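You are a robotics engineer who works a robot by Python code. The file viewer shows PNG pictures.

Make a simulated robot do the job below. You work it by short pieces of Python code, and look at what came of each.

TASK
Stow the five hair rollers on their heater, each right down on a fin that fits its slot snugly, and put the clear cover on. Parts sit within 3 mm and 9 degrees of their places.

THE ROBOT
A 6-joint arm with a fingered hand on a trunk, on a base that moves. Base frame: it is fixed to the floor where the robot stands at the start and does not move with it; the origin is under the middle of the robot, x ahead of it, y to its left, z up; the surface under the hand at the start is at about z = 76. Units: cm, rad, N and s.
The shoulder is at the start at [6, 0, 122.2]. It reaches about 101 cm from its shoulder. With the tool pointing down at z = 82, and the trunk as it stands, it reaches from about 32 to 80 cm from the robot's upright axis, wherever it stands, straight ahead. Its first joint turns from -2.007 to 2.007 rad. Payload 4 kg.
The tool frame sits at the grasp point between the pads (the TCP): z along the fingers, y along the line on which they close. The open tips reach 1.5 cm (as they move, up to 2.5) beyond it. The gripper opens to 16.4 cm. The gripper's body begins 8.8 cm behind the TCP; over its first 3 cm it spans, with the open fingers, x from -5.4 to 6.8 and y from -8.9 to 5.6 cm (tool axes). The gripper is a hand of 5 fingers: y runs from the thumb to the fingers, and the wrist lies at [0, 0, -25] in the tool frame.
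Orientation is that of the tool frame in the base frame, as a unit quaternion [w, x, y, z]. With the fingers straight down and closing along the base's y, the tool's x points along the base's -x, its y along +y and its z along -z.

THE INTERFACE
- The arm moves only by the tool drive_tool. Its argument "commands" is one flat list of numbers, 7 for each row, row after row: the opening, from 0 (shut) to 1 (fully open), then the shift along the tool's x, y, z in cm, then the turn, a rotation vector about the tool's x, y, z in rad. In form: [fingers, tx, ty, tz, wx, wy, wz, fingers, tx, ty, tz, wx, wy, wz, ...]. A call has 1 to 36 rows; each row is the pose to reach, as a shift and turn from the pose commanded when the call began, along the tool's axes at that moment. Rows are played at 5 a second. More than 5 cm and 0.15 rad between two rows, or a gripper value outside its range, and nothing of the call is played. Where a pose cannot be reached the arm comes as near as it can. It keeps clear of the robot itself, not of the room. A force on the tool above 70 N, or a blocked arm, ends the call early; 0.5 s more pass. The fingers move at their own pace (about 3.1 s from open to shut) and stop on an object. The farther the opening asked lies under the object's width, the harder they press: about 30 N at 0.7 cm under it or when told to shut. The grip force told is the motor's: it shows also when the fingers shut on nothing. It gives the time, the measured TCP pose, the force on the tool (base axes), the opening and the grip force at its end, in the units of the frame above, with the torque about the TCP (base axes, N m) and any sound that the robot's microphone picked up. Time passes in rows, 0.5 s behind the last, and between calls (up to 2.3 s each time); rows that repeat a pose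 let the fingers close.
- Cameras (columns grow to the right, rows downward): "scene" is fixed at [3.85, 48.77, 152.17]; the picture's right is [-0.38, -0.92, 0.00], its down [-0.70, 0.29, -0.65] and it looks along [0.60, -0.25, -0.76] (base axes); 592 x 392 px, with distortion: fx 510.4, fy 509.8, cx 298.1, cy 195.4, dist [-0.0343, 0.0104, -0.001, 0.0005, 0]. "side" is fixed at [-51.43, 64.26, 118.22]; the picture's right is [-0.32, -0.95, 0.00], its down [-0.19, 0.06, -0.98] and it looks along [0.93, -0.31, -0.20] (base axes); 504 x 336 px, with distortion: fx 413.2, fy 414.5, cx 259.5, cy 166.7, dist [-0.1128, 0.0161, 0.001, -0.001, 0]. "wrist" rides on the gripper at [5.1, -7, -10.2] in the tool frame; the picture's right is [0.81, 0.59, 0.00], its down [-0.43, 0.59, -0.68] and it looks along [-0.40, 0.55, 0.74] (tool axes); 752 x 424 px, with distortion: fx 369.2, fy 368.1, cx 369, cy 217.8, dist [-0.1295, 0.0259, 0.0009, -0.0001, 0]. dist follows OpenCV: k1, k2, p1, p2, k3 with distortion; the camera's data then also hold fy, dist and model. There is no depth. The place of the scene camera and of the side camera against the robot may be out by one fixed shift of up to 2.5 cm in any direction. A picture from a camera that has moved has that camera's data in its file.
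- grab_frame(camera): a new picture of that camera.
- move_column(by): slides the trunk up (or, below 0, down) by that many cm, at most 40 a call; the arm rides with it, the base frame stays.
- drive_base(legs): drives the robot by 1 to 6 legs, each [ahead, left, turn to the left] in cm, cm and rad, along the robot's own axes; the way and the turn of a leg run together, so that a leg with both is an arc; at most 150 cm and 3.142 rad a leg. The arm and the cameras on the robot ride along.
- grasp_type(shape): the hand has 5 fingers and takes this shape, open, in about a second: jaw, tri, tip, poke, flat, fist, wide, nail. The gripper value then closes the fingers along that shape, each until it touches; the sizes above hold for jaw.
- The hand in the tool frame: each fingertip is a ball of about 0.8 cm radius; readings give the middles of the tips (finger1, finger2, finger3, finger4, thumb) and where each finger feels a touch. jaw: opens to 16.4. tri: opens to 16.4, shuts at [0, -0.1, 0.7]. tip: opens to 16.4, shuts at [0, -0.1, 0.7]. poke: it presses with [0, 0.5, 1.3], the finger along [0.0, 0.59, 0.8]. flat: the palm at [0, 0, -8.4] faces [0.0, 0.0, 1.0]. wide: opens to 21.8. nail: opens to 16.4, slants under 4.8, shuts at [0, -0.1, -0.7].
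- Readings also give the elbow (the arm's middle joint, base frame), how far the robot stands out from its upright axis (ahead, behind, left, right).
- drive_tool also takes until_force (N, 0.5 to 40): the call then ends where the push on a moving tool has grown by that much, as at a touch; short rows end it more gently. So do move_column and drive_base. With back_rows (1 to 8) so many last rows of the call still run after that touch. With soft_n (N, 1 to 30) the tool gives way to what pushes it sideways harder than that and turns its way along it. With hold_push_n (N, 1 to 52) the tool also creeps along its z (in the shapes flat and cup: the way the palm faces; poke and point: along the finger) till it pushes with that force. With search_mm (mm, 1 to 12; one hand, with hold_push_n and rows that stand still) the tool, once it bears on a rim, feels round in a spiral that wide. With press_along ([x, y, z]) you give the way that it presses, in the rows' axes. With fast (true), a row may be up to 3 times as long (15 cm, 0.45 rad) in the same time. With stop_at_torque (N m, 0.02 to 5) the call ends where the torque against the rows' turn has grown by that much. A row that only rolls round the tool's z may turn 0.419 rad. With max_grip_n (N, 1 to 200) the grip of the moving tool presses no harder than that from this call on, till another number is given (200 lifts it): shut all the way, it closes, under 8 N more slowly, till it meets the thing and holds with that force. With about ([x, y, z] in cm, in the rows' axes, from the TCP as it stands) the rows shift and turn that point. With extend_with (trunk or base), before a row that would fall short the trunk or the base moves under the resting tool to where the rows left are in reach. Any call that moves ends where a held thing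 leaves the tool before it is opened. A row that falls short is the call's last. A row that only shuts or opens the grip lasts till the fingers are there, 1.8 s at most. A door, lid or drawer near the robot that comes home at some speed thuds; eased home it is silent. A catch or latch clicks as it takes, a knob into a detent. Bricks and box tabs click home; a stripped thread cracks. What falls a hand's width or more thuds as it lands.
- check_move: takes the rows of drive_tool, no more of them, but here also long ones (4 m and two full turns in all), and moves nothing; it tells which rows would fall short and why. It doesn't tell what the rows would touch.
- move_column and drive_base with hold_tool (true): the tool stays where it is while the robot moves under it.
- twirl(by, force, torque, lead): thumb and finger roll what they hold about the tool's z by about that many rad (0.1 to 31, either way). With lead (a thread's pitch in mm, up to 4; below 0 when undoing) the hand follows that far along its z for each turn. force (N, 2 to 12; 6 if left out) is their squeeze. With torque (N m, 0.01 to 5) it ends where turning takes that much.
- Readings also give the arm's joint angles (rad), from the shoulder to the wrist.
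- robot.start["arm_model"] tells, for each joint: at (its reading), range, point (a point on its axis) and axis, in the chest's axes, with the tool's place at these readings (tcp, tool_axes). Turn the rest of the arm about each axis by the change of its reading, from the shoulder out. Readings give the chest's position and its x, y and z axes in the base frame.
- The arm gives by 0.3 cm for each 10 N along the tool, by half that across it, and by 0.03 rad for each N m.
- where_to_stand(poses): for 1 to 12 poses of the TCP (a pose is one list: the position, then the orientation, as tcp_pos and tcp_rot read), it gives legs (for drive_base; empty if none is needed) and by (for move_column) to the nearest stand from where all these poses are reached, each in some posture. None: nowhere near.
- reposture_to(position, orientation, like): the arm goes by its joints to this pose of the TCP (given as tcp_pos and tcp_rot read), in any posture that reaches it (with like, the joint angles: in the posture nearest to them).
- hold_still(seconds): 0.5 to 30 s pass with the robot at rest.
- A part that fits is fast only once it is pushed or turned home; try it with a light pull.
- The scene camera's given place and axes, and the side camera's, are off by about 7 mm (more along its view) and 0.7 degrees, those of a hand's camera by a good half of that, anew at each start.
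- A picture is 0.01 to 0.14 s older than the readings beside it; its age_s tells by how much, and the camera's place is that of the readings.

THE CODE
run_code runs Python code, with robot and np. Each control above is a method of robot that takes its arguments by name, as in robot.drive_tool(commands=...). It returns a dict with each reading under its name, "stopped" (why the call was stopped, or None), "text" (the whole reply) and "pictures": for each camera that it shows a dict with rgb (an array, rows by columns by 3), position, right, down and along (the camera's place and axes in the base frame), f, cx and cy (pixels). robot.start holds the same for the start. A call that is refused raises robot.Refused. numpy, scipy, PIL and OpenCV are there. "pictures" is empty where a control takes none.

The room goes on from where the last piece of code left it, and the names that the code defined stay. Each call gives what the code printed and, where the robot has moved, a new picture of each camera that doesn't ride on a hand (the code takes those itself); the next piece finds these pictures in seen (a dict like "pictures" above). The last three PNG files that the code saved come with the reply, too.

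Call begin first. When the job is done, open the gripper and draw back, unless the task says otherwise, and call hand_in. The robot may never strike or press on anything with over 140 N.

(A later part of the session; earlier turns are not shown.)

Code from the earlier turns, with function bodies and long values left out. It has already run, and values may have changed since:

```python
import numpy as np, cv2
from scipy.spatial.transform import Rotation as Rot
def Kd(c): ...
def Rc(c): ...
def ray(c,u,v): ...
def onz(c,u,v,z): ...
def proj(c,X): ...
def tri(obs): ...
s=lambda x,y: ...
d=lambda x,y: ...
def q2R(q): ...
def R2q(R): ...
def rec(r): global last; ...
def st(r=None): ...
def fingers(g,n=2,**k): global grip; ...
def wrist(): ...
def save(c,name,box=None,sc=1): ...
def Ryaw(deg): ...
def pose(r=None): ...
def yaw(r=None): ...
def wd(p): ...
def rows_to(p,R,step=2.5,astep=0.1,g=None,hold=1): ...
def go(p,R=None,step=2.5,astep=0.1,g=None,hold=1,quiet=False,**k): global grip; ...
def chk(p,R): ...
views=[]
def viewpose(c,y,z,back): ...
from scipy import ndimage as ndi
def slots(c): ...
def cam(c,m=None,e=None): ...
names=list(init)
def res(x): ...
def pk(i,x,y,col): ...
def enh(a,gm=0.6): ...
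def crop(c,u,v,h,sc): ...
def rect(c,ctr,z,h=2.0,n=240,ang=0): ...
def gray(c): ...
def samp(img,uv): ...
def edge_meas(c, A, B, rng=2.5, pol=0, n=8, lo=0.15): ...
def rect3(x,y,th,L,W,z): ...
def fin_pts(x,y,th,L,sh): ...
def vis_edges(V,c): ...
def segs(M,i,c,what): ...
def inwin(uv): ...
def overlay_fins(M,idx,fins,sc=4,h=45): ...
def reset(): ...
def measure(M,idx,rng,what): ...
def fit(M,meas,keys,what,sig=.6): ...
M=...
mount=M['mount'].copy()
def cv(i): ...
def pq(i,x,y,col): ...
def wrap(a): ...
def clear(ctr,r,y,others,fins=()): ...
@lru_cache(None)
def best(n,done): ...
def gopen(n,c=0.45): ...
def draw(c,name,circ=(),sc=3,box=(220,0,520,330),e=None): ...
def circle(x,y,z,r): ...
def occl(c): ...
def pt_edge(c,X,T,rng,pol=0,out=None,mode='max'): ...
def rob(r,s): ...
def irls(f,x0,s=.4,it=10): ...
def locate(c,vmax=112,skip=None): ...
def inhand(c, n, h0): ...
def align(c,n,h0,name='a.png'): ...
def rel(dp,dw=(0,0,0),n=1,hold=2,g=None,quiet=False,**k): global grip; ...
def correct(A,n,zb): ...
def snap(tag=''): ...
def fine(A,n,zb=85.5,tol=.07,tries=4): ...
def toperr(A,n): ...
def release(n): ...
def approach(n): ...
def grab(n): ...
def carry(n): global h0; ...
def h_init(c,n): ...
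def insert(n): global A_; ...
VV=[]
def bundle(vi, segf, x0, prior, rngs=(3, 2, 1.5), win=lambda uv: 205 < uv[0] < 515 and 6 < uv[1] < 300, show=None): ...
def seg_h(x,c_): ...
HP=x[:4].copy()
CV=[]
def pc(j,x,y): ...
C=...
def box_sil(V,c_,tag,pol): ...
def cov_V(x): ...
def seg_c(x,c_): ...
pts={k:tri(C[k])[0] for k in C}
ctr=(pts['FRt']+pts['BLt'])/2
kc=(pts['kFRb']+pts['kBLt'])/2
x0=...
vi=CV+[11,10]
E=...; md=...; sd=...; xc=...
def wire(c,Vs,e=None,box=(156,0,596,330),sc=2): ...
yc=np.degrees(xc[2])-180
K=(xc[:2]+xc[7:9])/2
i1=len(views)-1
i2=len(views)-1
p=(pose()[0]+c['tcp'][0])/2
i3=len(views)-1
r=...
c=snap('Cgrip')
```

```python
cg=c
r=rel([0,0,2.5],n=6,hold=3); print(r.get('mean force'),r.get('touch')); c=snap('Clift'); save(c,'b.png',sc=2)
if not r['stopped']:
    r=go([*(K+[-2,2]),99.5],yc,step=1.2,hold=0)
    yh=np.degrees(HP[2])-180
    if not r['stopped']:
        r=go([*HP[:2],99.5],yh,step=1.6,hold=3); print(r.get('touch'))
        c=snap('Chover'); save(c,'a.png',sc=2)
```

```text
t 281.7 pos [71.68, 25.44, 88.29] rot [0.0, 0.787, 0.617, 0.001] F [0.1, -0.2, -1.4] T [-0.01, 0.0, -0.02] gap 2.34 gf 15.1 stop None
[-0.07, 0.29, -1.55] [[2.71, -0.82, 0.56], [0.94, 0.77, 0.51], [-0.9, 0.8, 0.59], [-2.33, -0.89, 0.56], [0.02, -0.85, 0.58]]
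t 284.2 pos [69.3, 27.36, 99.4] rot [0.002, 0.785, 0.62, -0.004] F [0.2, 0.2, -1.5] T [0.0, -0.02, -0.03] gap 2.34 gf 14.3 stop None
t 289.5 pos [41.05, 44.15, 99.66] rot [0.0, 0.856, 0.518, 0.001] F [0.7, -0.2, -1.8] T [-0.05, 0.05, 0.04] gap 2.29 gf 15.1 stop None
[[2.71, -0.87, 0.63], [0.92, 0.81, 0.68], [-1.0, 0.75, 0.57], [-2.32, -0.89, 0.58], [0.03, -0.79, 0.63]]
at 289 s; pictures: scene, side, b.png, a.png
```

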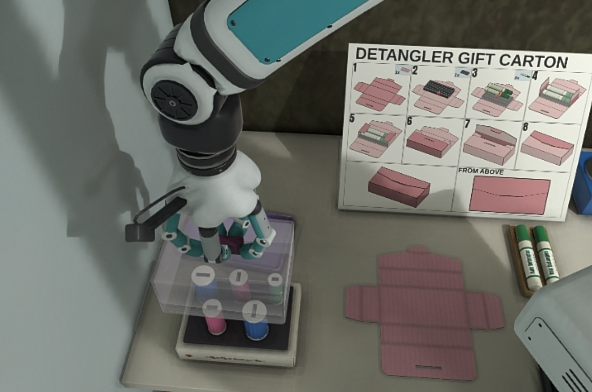

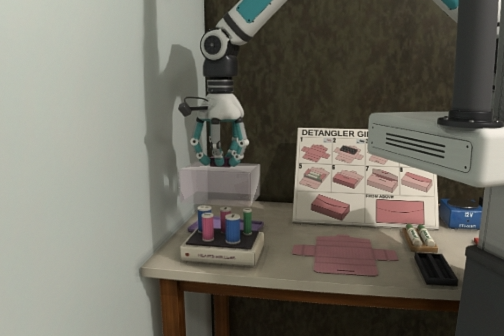

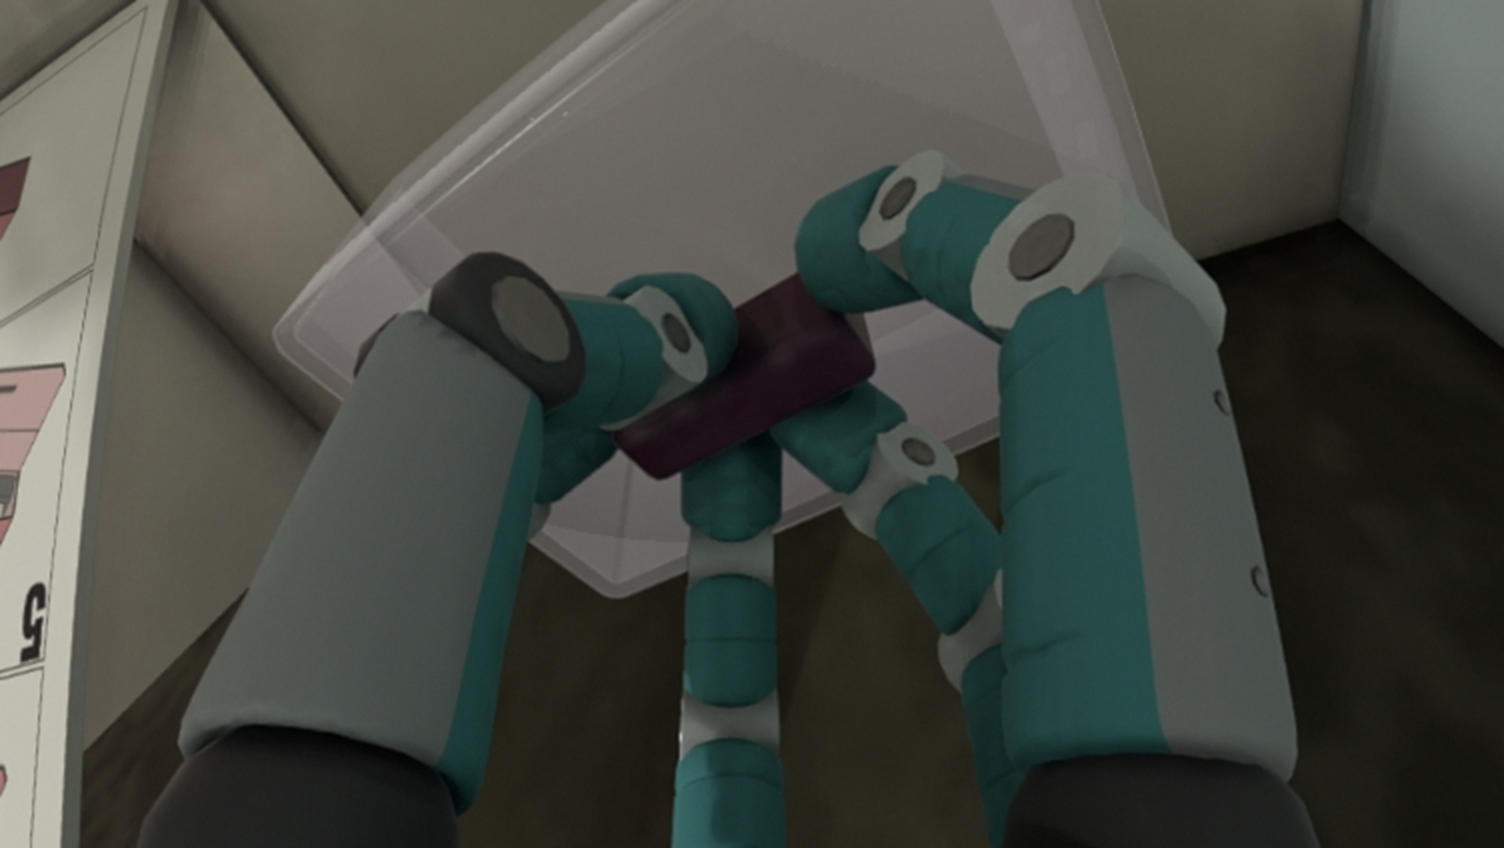

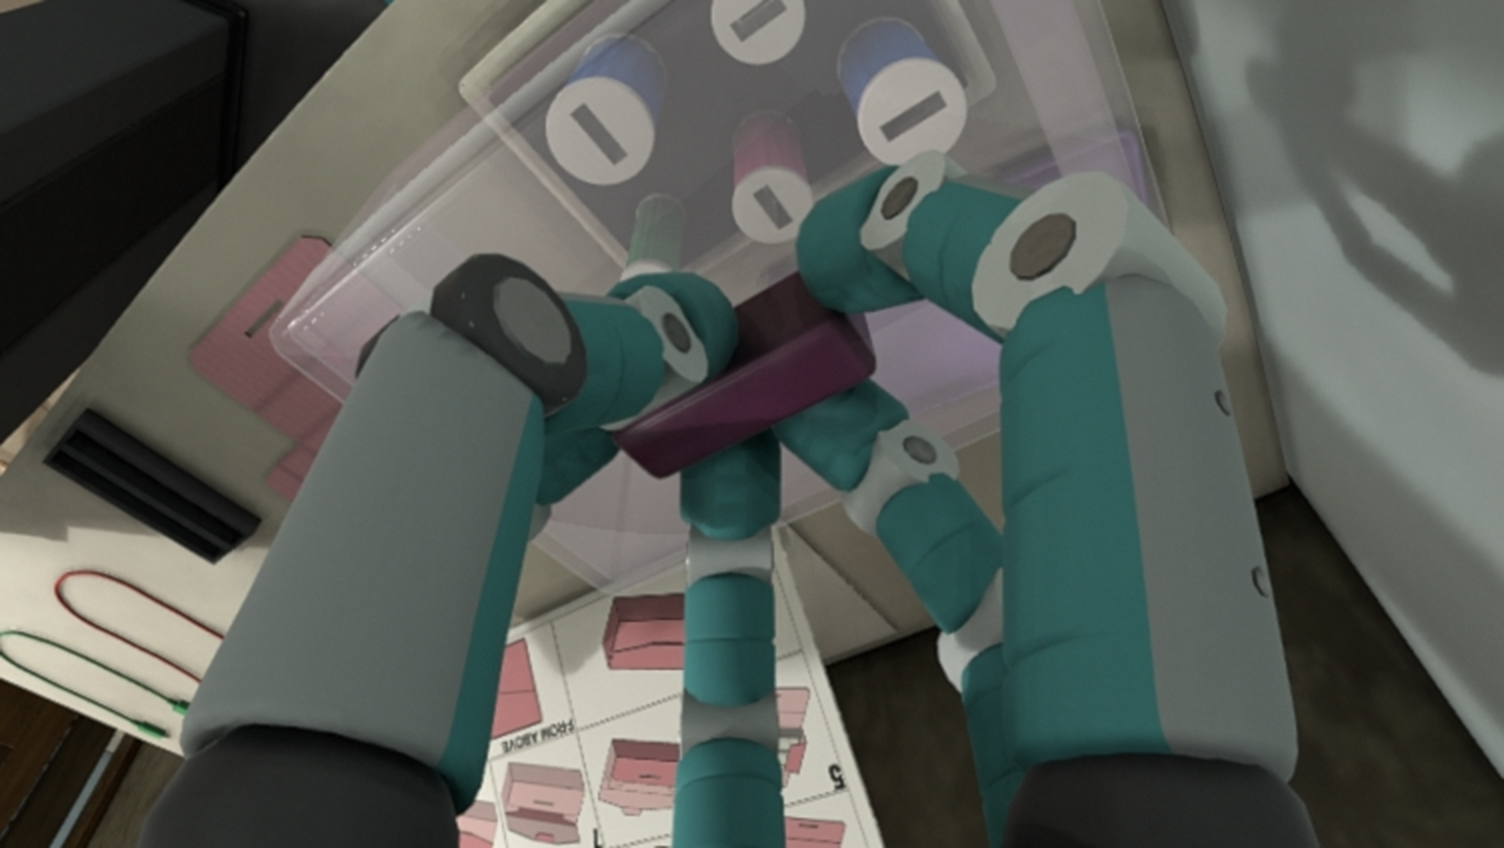

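```python
def pmask(polys):
    m=np.zeros((424,752),np.uint8)
    for p_ in polys: cv2.fillPoly(m,[(np.array(p_)/2).astype(np.int32)],1)
    return ndi.binary_dilation(m>0,iterations=2)
m37=pmask([[(180,300),(250,160),(320,125),(420,165),(600,150),(655,220),(620,290),(435,350),(440,440),(540,375),(595,430),(520,540),(460,640),(460,848),(120,848)],[(678,480),(785,480),(785,848),(670,848)],[(815,220),(880,140),(980,115),(1140,145),(1275,290),(1320,848),(1000,848),(935,530),(865,440),(900,375),(1015,430),(1020,330),(950,290),(840,290)]])
mg=pmask([[(350,380),(380,315),(425,295),(480,243),(570,290),(690,265),(745,320),(715,385),(620,440),(555,520),(470,848),(130,848),(175,740)],[(675,470),(780,425),(790,848),(665,848)],[(790,240),(830,180),(930,142),(1100,165),(1235,305),(1305,848),(960,848),(930,630),(835,500),(770,430),(870,375),(995,490),(995,345),(920,305),(820,315)]])
mo=np.ones((424,752),bool); mo[:290,195:540]=False
_oc=occl
for i in CV+[11,10]: views[i]['mask']=mo|_oc(views[i])
for i in (i1,i2,i3): views[i]['mask']=m37
def occl(c): return c['mask'] if 'mask' in c else _oc(c)
inimg=lambda uv:6<uv[0]<745 and 6<uv[1]<417
xc2,sd,E,md,ms=bundle(CV+[11,10,i1,i2,i3],seg_c,xc,np.r_[np.ones(6),.1,np.ones(5)],rngs=(4,3,2,1.5),win=inimg)
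print(xc2,np.degrees(xc2[2]),md); print(sd)
Lc,Wc,Hc=xc2[3],xc2[4],xc2[5]-xc2[6]; Hk=xc2[11]-xc2[5]
VL=np.vstack([rect3(0,0,0,Lc,Wc,Hc),rect3(0,0,0,Lc,Wc,0)]); VK=np.vstack([rect3(0,0,0,xc2[9],xc2[10],Hc+Hk),rect3(0,0,0,xc2[9],xc2[10],Hc)])
def cover_pose(c,B0,R0_,rngs=(8,6,4,2.5,1.5)):
    # pose of the cover (origin: middle of its rim) in the frame of picture c
    gray(c); c_=cam(c,mount); x=np.zeros(6)
    T=lambda x,X: B0+x[:3]+R0_.apply([0,0,Hc])+(Rot.from_rotvec(x[3:])*R0_).apply(X-[0,0,Hc])
    for rng in rngs:
        ms=[]
        for Vl,tag,pol in [(VL,'c',0),(VK,'k',1)]:
            for (tg,e_),A,B,pol,ctr,m in box_sil(T(x,Vl),c_,tag,pol):
                for t in np.linspace(.08,.92,2*m):
                    X=A+(B-A)*t; uv=proj(c_,X)[0]
                    if not inimg(uv) or mg[int(uv[1]),int(uv[0])]: continue
                    if tag=='c' and cv2.pointPolygonTest(cv2.convexHull(proj(c_,T(x,VK)).astype(np.float32)),tuple(map(float,uv)),True)>-4: continue
                    q=pt_edge(c_,X,(B-A)/np.linalg.norm(B-A),rng,pol,proj(c_,ctr)[0])
                    if q: ms.append((Vl[e_[0]]*(1-t)+Vl[e_[1]]*t,*q))
        X=np.array([m[0] for m in ms]);uv=np.array([m[1] for m in ms]);nn=np.array([m[2] for m in ms])
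        x,r,sd=irls(lambda x:(((proj(c_,T(x,X))-uv)*nn).sum(1),x/[.3,.3,.1,.015,.015,.03]),x)
    return T(x,np.zeros(3)),Rot.from_rotvec(x[3:])*R0_,x,sd,np.median(abs(r)),uv
def to_tool(c,B,R_): p,R=c['tcp']; return R.inv().apply(B-p),R.inv()*R_
def from_tool(p,R,b,r_): return p+R.apply(b),R*r_
B,Rv,x,sd,md,uv=cover_pose(cg,np.r_[xc2[:2],xc2[6]],Rot.from_euler('z',xc2[2])); print('at grip',x,sd,md)
bt_,rt_=to_tool(cg,B,Rv); print(bt_,(rt_*Rot.from_euler('x',np.pi)).as_rotvec())
for cc in (views[-2],views[-1]):
    B,Rv,x,sd,md,uv=cover_pose(cc,*from_tool(*cc['tcp'],bt_,rt_),rngs=(3,2,1.5)); print(cc['tag'],x,sd,md)
    bt_,rt_=to_tool(cc,B,Rv); print(bt_,(rt_*Rot.from_euler('x',np.pi)).as_rotvec())
    im=wire(cc,[B+Rv.apply(VL),B+Rv.apply(VK)],box=(0,0,752,424))
    for q in uv: cv2.circle(im,tuple(np.round((q+.5)*2-.5).astype(int)),1,(0,255,255),-1)
    save(im,'a.png' if cc is views[-2] else 'b.png')
```

```text
[71.646 25.423  1.332 16.174 11.172 83.821 75.976 71.678 25.405  4.806  1.37  85.861] 76.3352751820142 0.12572121972942085
[0.039 0.034 0.001 0.039 0.031 0.046 0.06  0.038 0.034 0.016 0.014 0.044]
at grip [-0.013 -0.044 -0.061  0.004 -0.036 -0.03 ] [0.011 0.007 0.016 0.002 0.002 0.002] 0.3082237753197831
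[0.323 0.224 9.838] [-0.034  0.012  0.025]
Clift [-0.008  0.005 -0.002  0.001  0.003  0.   ] [0.011 0.007 0.017 0.002 0.002 0.002] 0.30669089225390034
[0.329 0.19  9.841] [-0.031  0.013  0.025]
Chover [0.006 0.002 0.022 0.006 0.018 0.008] [0.012 0.011 0.015 0.002 0.002 0.002] 0.27367343410814227
[0.308 0.049 9.822] [-0.012  0.009  0.018]
at 289 s; pictures: a.png, b.png
```

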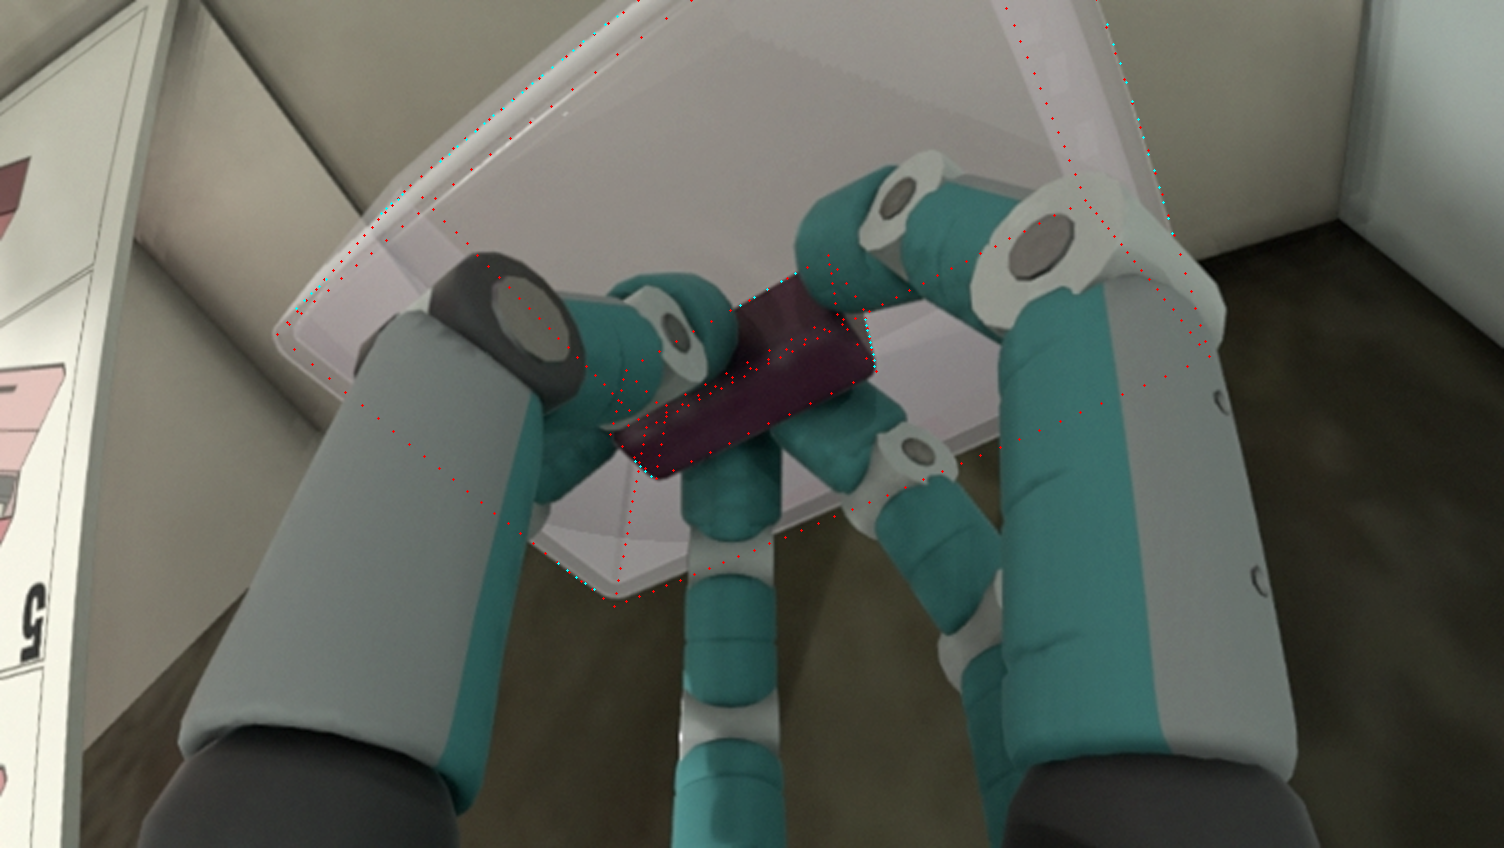

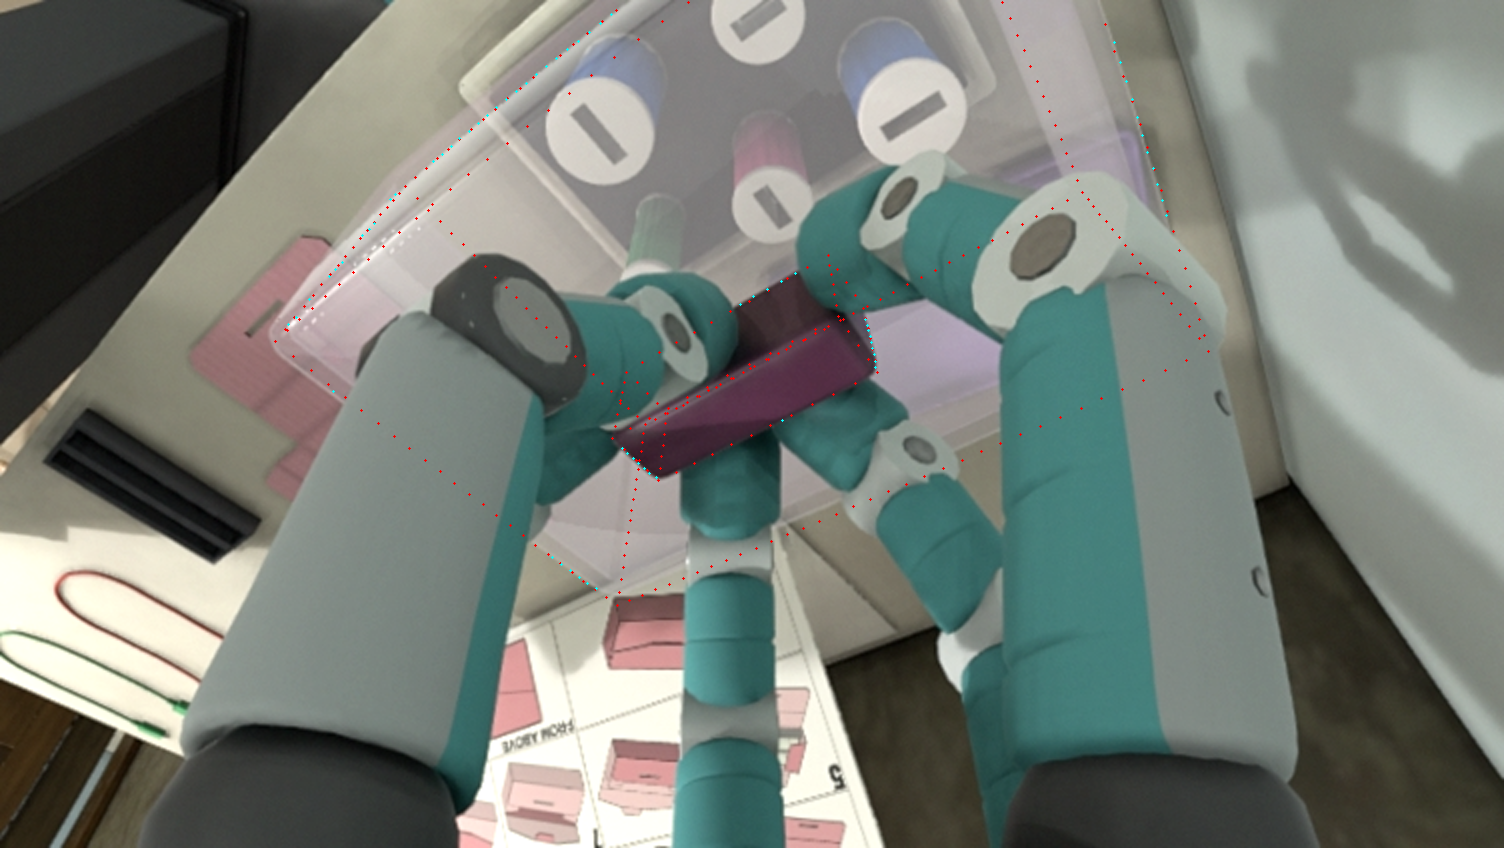

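```python
def pt_outer(c,X,T,rng,pol,out,thr=.018):
    uv=proj(c,[X,X+T*.02]); d=uv[1]-uv[0]; d/=np.linalg.norm(d); nn=np.array([-d[1],d[0]]); uv=uv[0]
    if nn@(uv-out)<0: nn=-nn
    if uv.min()<5 or uv[0]>745 or uv[1]>418: return None
    s=np.arange(-rng-.5,rng+.51,.1); pr=samp(c['gs'],uv+np.arange(-2.5,2.6,1)[:,None,None]*d+s[None,:,None]*nn).mean(0)
    gr=pr[10:]-pr[:-10]; s=s[5:-5]; gm=np.linalg.norm(gr,axis=1)
    pk_=[j for j in range(1,len(s)-1) if gm[j]>thr and gm[j]>=gm[max(0,j-8):j+9].max()]
    if not pk_: return None
    j=pk_[-1]; wgt=np.clip(gm-0.7*gm[j],0,None)*(abs(s-s[j])<1.0); return uv+nn*(wgt*s).sum()/wgt.sum(),nn,gm[j]
def cover_pose(c,B0,R0_,rngs=(9,6,4,2.5,2),pri=[.3,.3,.1,.015,.015,.03]):
    gray(c); c_=cam(c,mount); x=np.zeros(6)
    T=lambda x,X: B0+x[:3]+R0_.apply([0,0,Hc])+(Rot.from_rotvec(x[3:])*R0_).apply(X-[0,0,Hc])
    for rng in rngs:
        ms=[]
        for Vl,tag,pol in [(VL,'c',0),(VK,'k',1)]:
            for (tg,e_),A,B,pol,ctr,m in box_sil(T(x,Vl),c_,tag,pol):
                for t in np.linspace(.08,.92,2*m):
                    X=A+(B-A)*t; uv=proj(c_,X)[0]
                    if not inimg(uv) or mg[int(uv[1]),int(uv[0])]: continue
                    q=(pt_outer if tag=='c' else pt_edge)(c_,X,(B-A)/np.linalg.norm(B-A),rng,pol,proj(c_,ctr)[0])
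                    if q: ms.append((Vl[e_[0]]*(1-t)+Vl[e_[1]]*t,*q))
        X=np.array([m[0] for m in ms]);uv=np.array([m[1] for m in ms]);nn=np.array([m[2] for m in ms])
        x,r,sd=irls(lambda x:(((proj(c_,T(x,X))-uv)*nn).sum(1),x/pri),x)
    return T(x,np.zeros(3)),Rot.from_rotvec(x[3:])*R0_,x,sd,np.median(abs(r)),uv
B,Rv,x,sd,md,uv=cover_pose(cg,np.r_[xc2[:2],xc2[6]],Rot.from_euler('z',xc2[2])); print('at grip',x,sd,md)
bt_,rt_=to_tool(cg,B,Rv); print(bt_,(rt_*Rot.from_euler('x',np.pi)).as_rotvec())
for cc in (views[-2],views[-1]):
    B,Rv,x,sd,md,uv=cover_pose(cc,*from_tool(*cc['tcp'],bt_,rt_),rngs=(3,2,2)); print(cc['tag'],x,sd,md)
    bt_,rt_=to_tool(cc,B,Rv); print(bt_,(rt_*Rot.from_euler('x',np.pi)).as_rotvec())
    im=wire(cc,[B+Rv.apply(VL),B+Rv.apply(VK)],box=(0,0,752,424))
    for q in uv: cv2.circle(im,tuple(np.round((q+.5)*2-.5).astype(int)),1,(0,255,255),-1)
    save(im,'a.png' if cc is views[-2] else 'b.png')
```

```text
at grip [-0.096 -0.024  0.039  0.006  0.012 -0.027] [0.011 0.007 0.01  0.002 0.002 0.002] 0.1554926052927774
[ 0.25  -0.23   9.742] [0.013 0.003 0.022]
Clift [-0.     0.003 -0.004  0.002  0.007 -0.004] [0.01  0.006 0.01  0.002 0.002 0.002] 0.12122893083324722
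[ 0.258 -0.287  9.745] [0.02  0.003 0.026]
Chover [-0.01   0.021 -0.032  0.005  0.012 -0.008] [0.009 0.007 0.009 0.002 0.002 0.001] 0.20361956978041265
[ 0.266 -0.409  9.774] [0.033 0.002 0.034]
at 289 s; pictures: a.png, b.png
```

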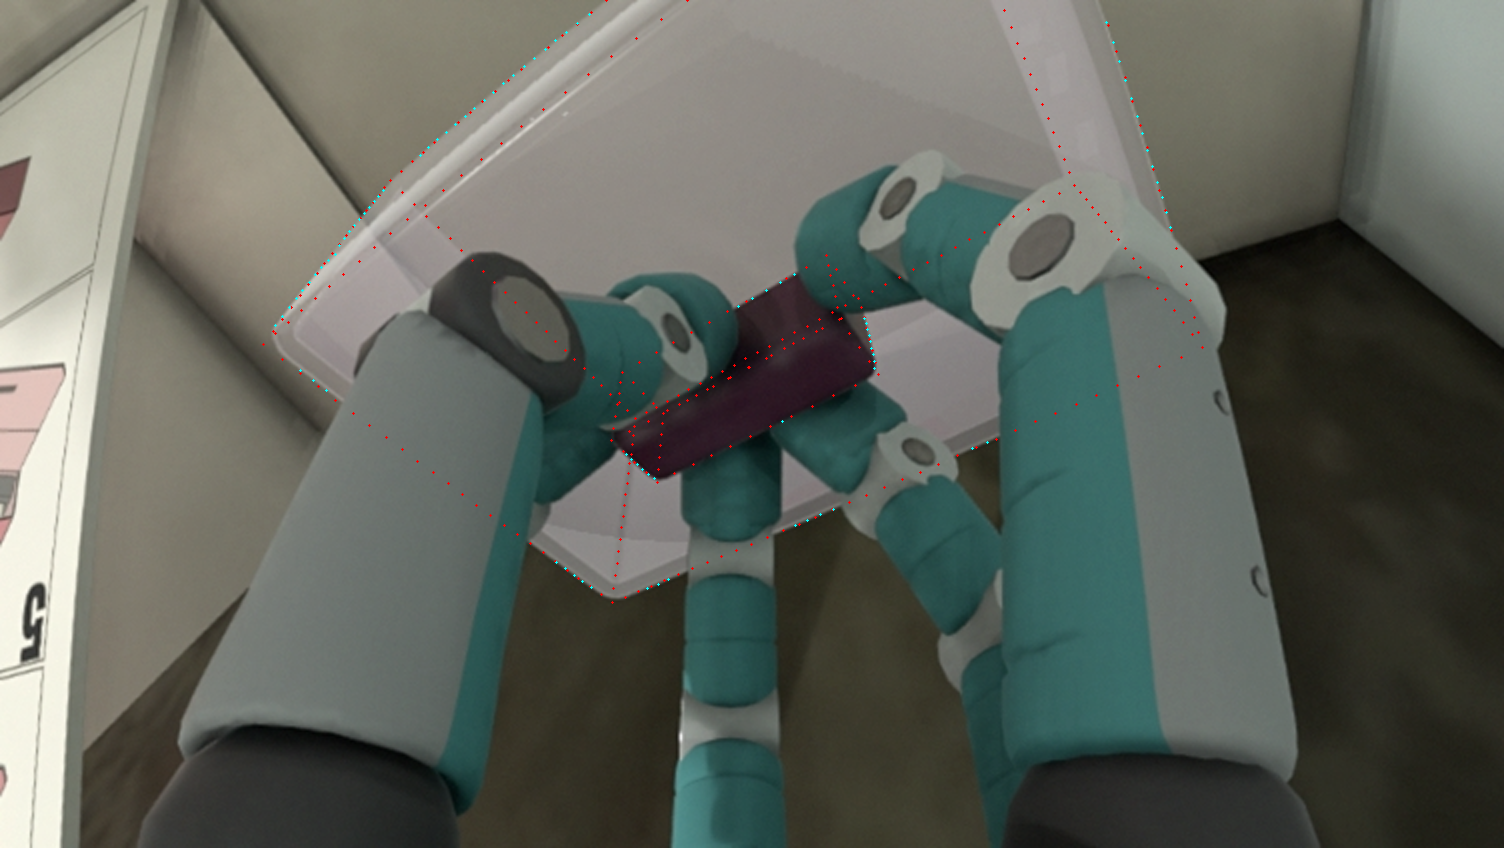

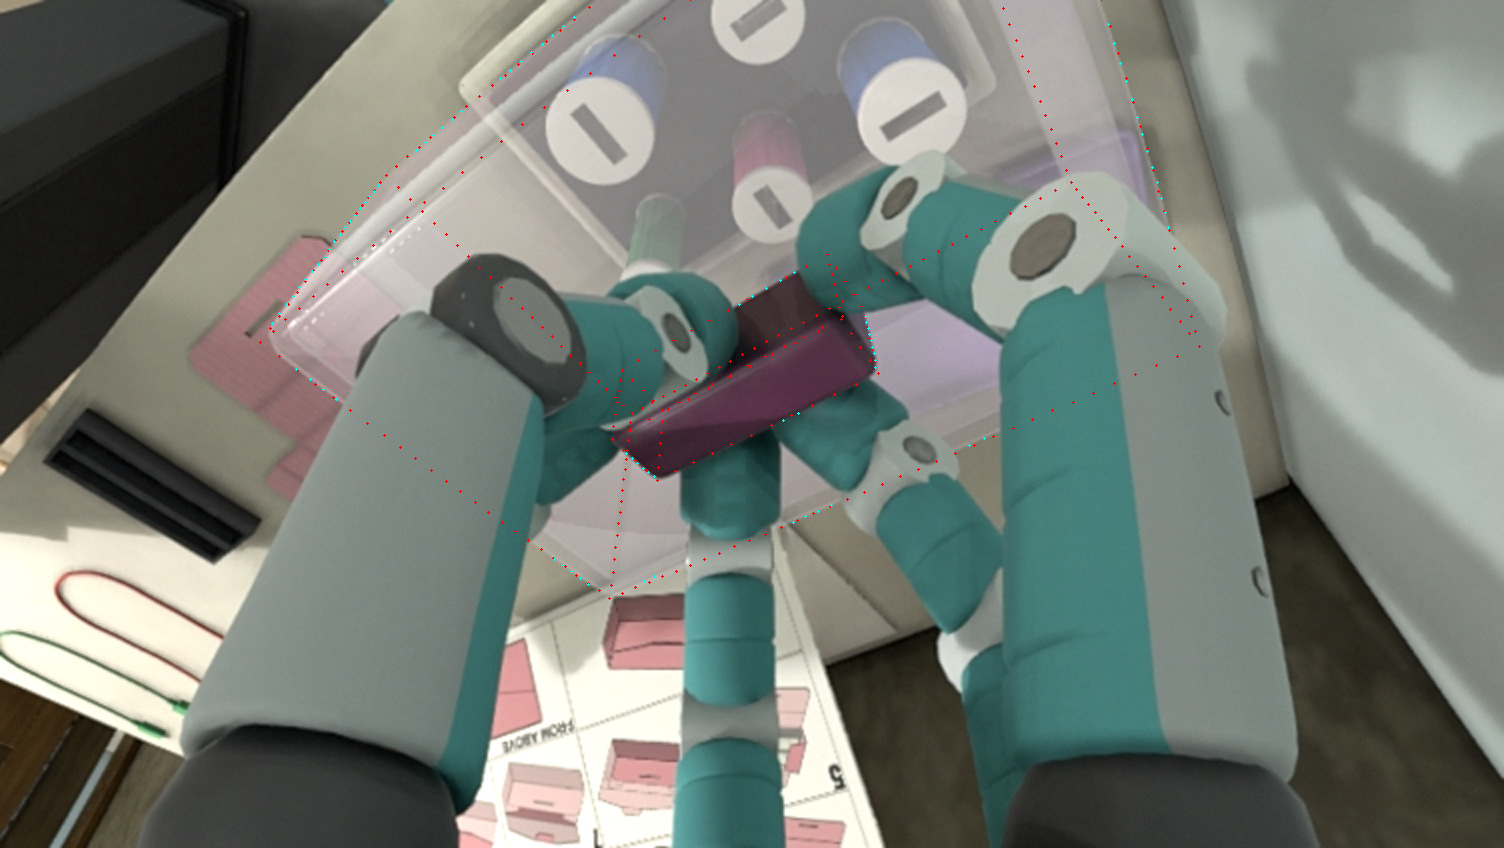

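```python
x0=np.r_[M['plate'][:3],M['plate'][5],np.ravel([M[k+'_top'] for k in names])]
xh,sd,E,md,_=bundle(VV,seg_h,x0,np.ones(len(x0)))
M['plate']=np.r_[xh[:3],15.514,10.52,xh[3]]
for j,k in enumerate(names): M[k+'_top']=xh[4+4*j:8+4*j].copy()
def calign(c,name='a.png'):
    global bt_,rt_
    c['mask']=mg
    B,Rv,x,sd,md,uv=cover_pose(c,*from_tool(*c['tcp'],bt_,rt_),rngs=(3,2,2),pri=[.1,.1,.05,.01,.01,.02]); bt_,rt_=to_tool(c,B,Rv)
    print('in hand',bt_,(rt_*Rot.from_euler('x',np.pi)).as_rotvec(),round(md,2),len(uv))
    e,k,md,uv2=locate(c,vmax=150); print('cam err',e,k,round(md,2))
    p,R=c['tcp']; pt=p+e[:3]; Rw=Rot.from_rotvec(e[3:])*R; Bw,Rcw=from_tool(pt,Rw,bt_,rt_)
    dw=(Rot.from_euler('z',HP[2])*Rcw.inv()).as_rotvec(); err=HP[:2]-Bw[:2]
    print('rim',Bw,'err',err,'dw',dw)
    im=wire(c,[Bw+Rcw.apply(VL),rect3(*M['plate'])],e,box=(100,0,652,320),sc=3)
    for q in np.vstack([uv,uv2]): cv2.circle(im,tuple(np.round((q-[100,0]+.5)*3-.5).astype(int)),1,(0,255,255),-1)
    save(im,name)
    return dict(p=pt,R=Rw,B=Bw,dw=dw,err=err)
def cmove(A,z,n=4,gain=1,rot=True,**k):
    dw=A['dw']*(1 if rot else 0)
    Bn=A['p']+(Rot.from_rotvec(dw)*A['R']).apply(bt_); d_=np.r_[HP[:2],z]-Bn
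    d_[:2]-=(1-gain)*A['err']
    return rel(d_,dw,n=n,hold=3,**k)
A_=calign(views[-1]); cmove(A_,87.8); A_=calign(snap())
```

```text
in hand [ 0.265 -0.41   9.775] [0.034 0.002 0.034] 0.21 86
cam err [ 0.05   0.11  -0.035  0.002 -0.001 -0.001] 88 0.09
rim [40.746 44.65  90.029] err [ 0.01 -0.53] dw [-0.02  -0.027  0.035]
t 291.4 pos [40.77, 43.88, 97.4] rot [0.015, 0.847, 0.532, 0.006] F [0.2, 0.5, -1.7] T [-0.03, -0.01, 0.01] gap 2.34 gf 14.8 stop None
in hand [ 0.265 -0.461  9.763] [0.039 0.002 0.038] 0.27 87
cam err [-0.01  -0.01   0.023  0.     0.001 -0.001] 88 0.08
rim [40.768 44.188 87.698] err [-0.012 -0.067] dw [-0.003 -0.007  0.006]
at 291 s; pictures: scene, side, a.png
```

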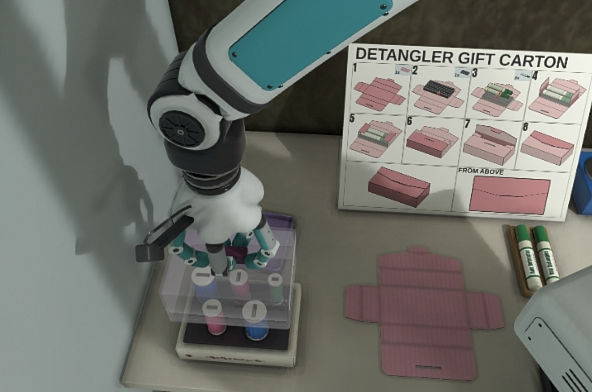

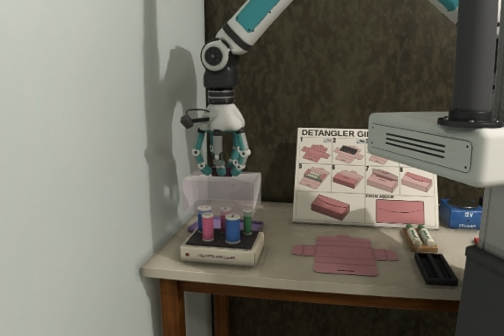

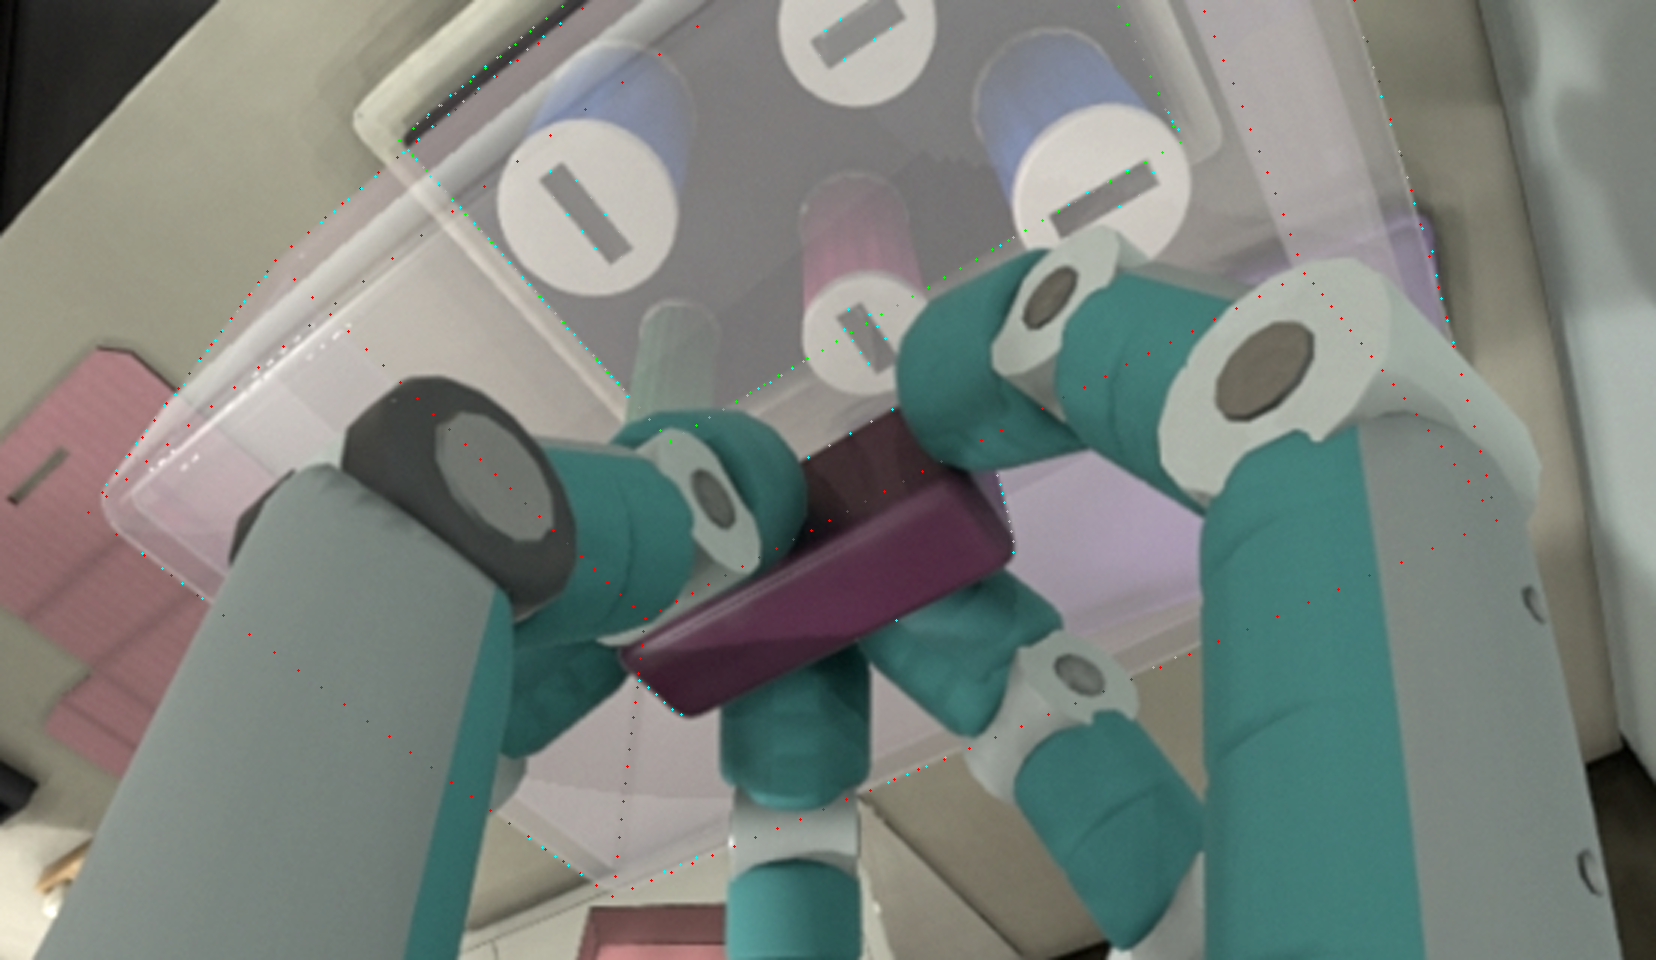

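```python
r=cmove(A_,81.3,n=10,until_force=3); A_=calign(snap())
```

```text
t 295.1 pos [40.66, 43.89, 90.93] rot [0.018, 0.845, 0.535, 0.01] F [0.5, -0.3, -2.5] T [0.03, -0.01, -0.02] gap 2.27 gf 15.0 stop None
in hand [ 0.251 -0.439  9.762] [0.036 0.    0.034] 0.14 88
cam err [-0.102 -0.008 -0.015 -0.     0.     0.   ] 32 0.1
rim [40.825 44.04  81.259] err [-0.068  0.081] dw [ 0.006  0.003 -0.004]
at 295 s; pictures: scene, side, a.png
```

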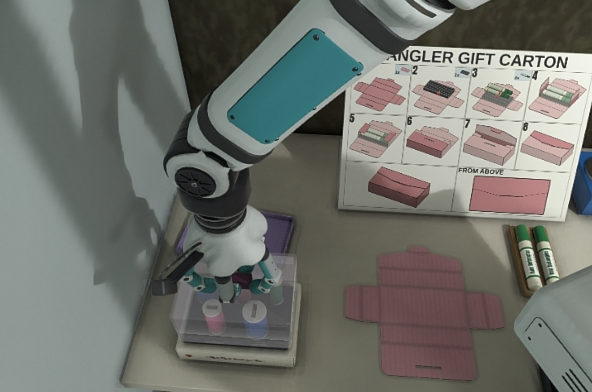

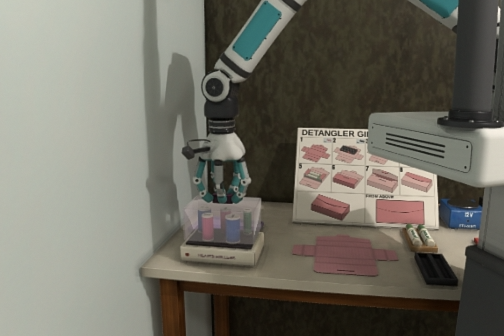

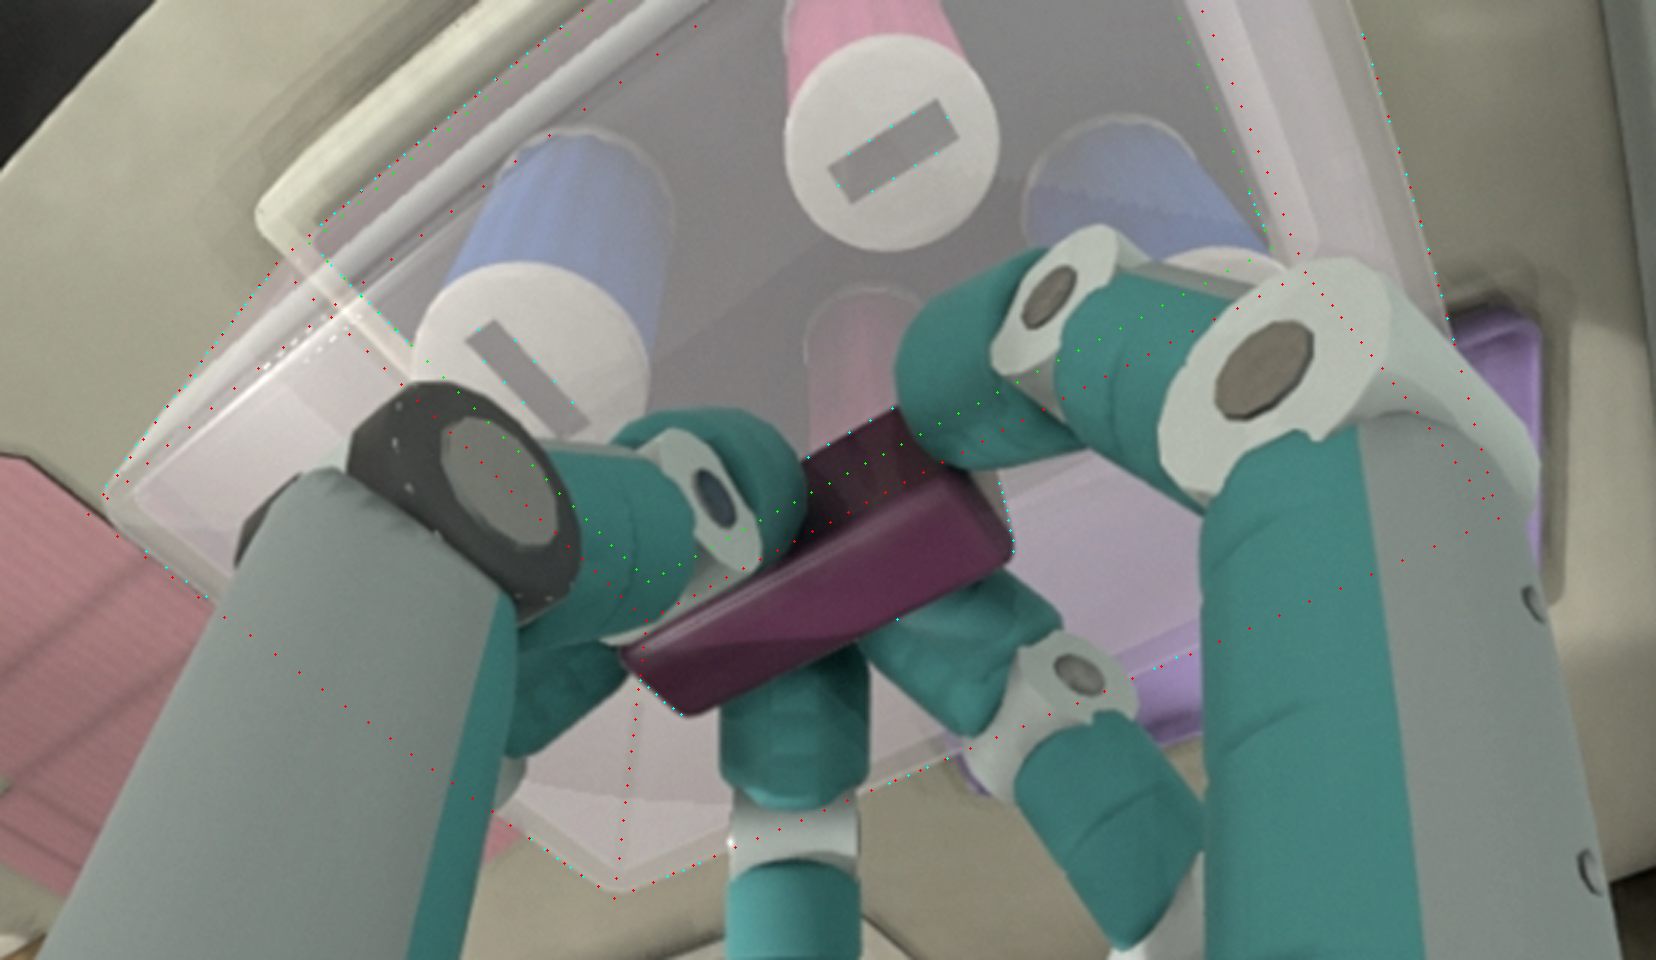

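```python
A_['dw']*=.6
r=cmove(A_,80.85,n=2,gain=.8); A_=calign(snap(),'b.png')
r=rel([*(A_['err']*.6),79.7-A_['B'][2]],n=8,hold=2,until_force=4); A_=calign(snap()); print(r['text'])
```

```text
t 296.6 pos [40.69, 43.86, 90.51] rot [0.018, 0.845, 0.535, 0.01] F [0.4, -0.5, -1.7] T [-0.01, 0.02, -0.01] gap 2.28 gf 15.0 stop None
in hand [ 0.239 -0.452  9.756] [ 0.038 -0.002  0.033] 0.12 88
cam err [-0.088 -0.059 -0.133 -0.002  0.    -0.002] 43 0.35
rim [40.776 43.944 80.711] err [-0.02   0.176] dw [ 0.006  0.001 -0.005]
t 299.1 pos [40.58, 44.19, 89.69] rot [0.017, 0.845, 0.535, 0.01] F [0.0, 0.1, -0.4] T [0.02, 0.0, -0.02] gap 2.28 gf 14.9 stop None
in hand [ 0.303 -0.486  9.767] [0.041 0.006 0.039] 0.2 79
cam err [-0.032 -0.074 -0.06  -0.    -0.    -0.001] 35 0.12
rim [40.666 44.17  79.806] err [ 0.09 -0.05] dw [-0.004 -0.     0.001]
clock: 299.1
tcp_pos: [40.58, 44.19, 89.69]
tcp_rot: [0.017, 0.845, 0.535, 0.01]
ft_force: [0.0, 0.1, -0.4]
mean force: [0.08, 0.13, -1.31]
ft_torque: [0.02, 0.0, -0.02]
finger_gap: 2.28
finger_force: 14.9
shape: jaw
fingertips: [[3.1, -0.99, 0.64], [0.91, 1.3, 0.68], [-0.99, 1.14, 0.72], [-2.82, -0.99, 0.57], [-0.02, -1.31, 0.59]]
touch: [[2.67, -0.66, 0.59], [0.88, 0.83, 0.77], [-0.9, 0.74, 0.61], [-2.29, -0.96, 0.66], [0.05, -0.81, 0.61]]
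joint angles: [-0.922, 0.785, 0.0, 1.696, -0.063, 0.653, 1.412]
elbow: [22.62, 21.91, 144.63]
joints allow a turn about the tool's z of: [1.571, -4.363]
trunk travel left (down, up): [-75.0, 24.0]
robot x, y, heading: [-0.48, 0.07, 0.003]
stands out: [46.5, 33.1, 54.7, 31.0]
chest position: [-0.06, 0.37, 122.23]
chest axes: [[1.0, 0.0, -0.0011], [0.0, 1.0, -0.0027], [0.0011, 0.0027, 1.0]]
at 299 s; pictures: scene, side, b.png, a.png
```

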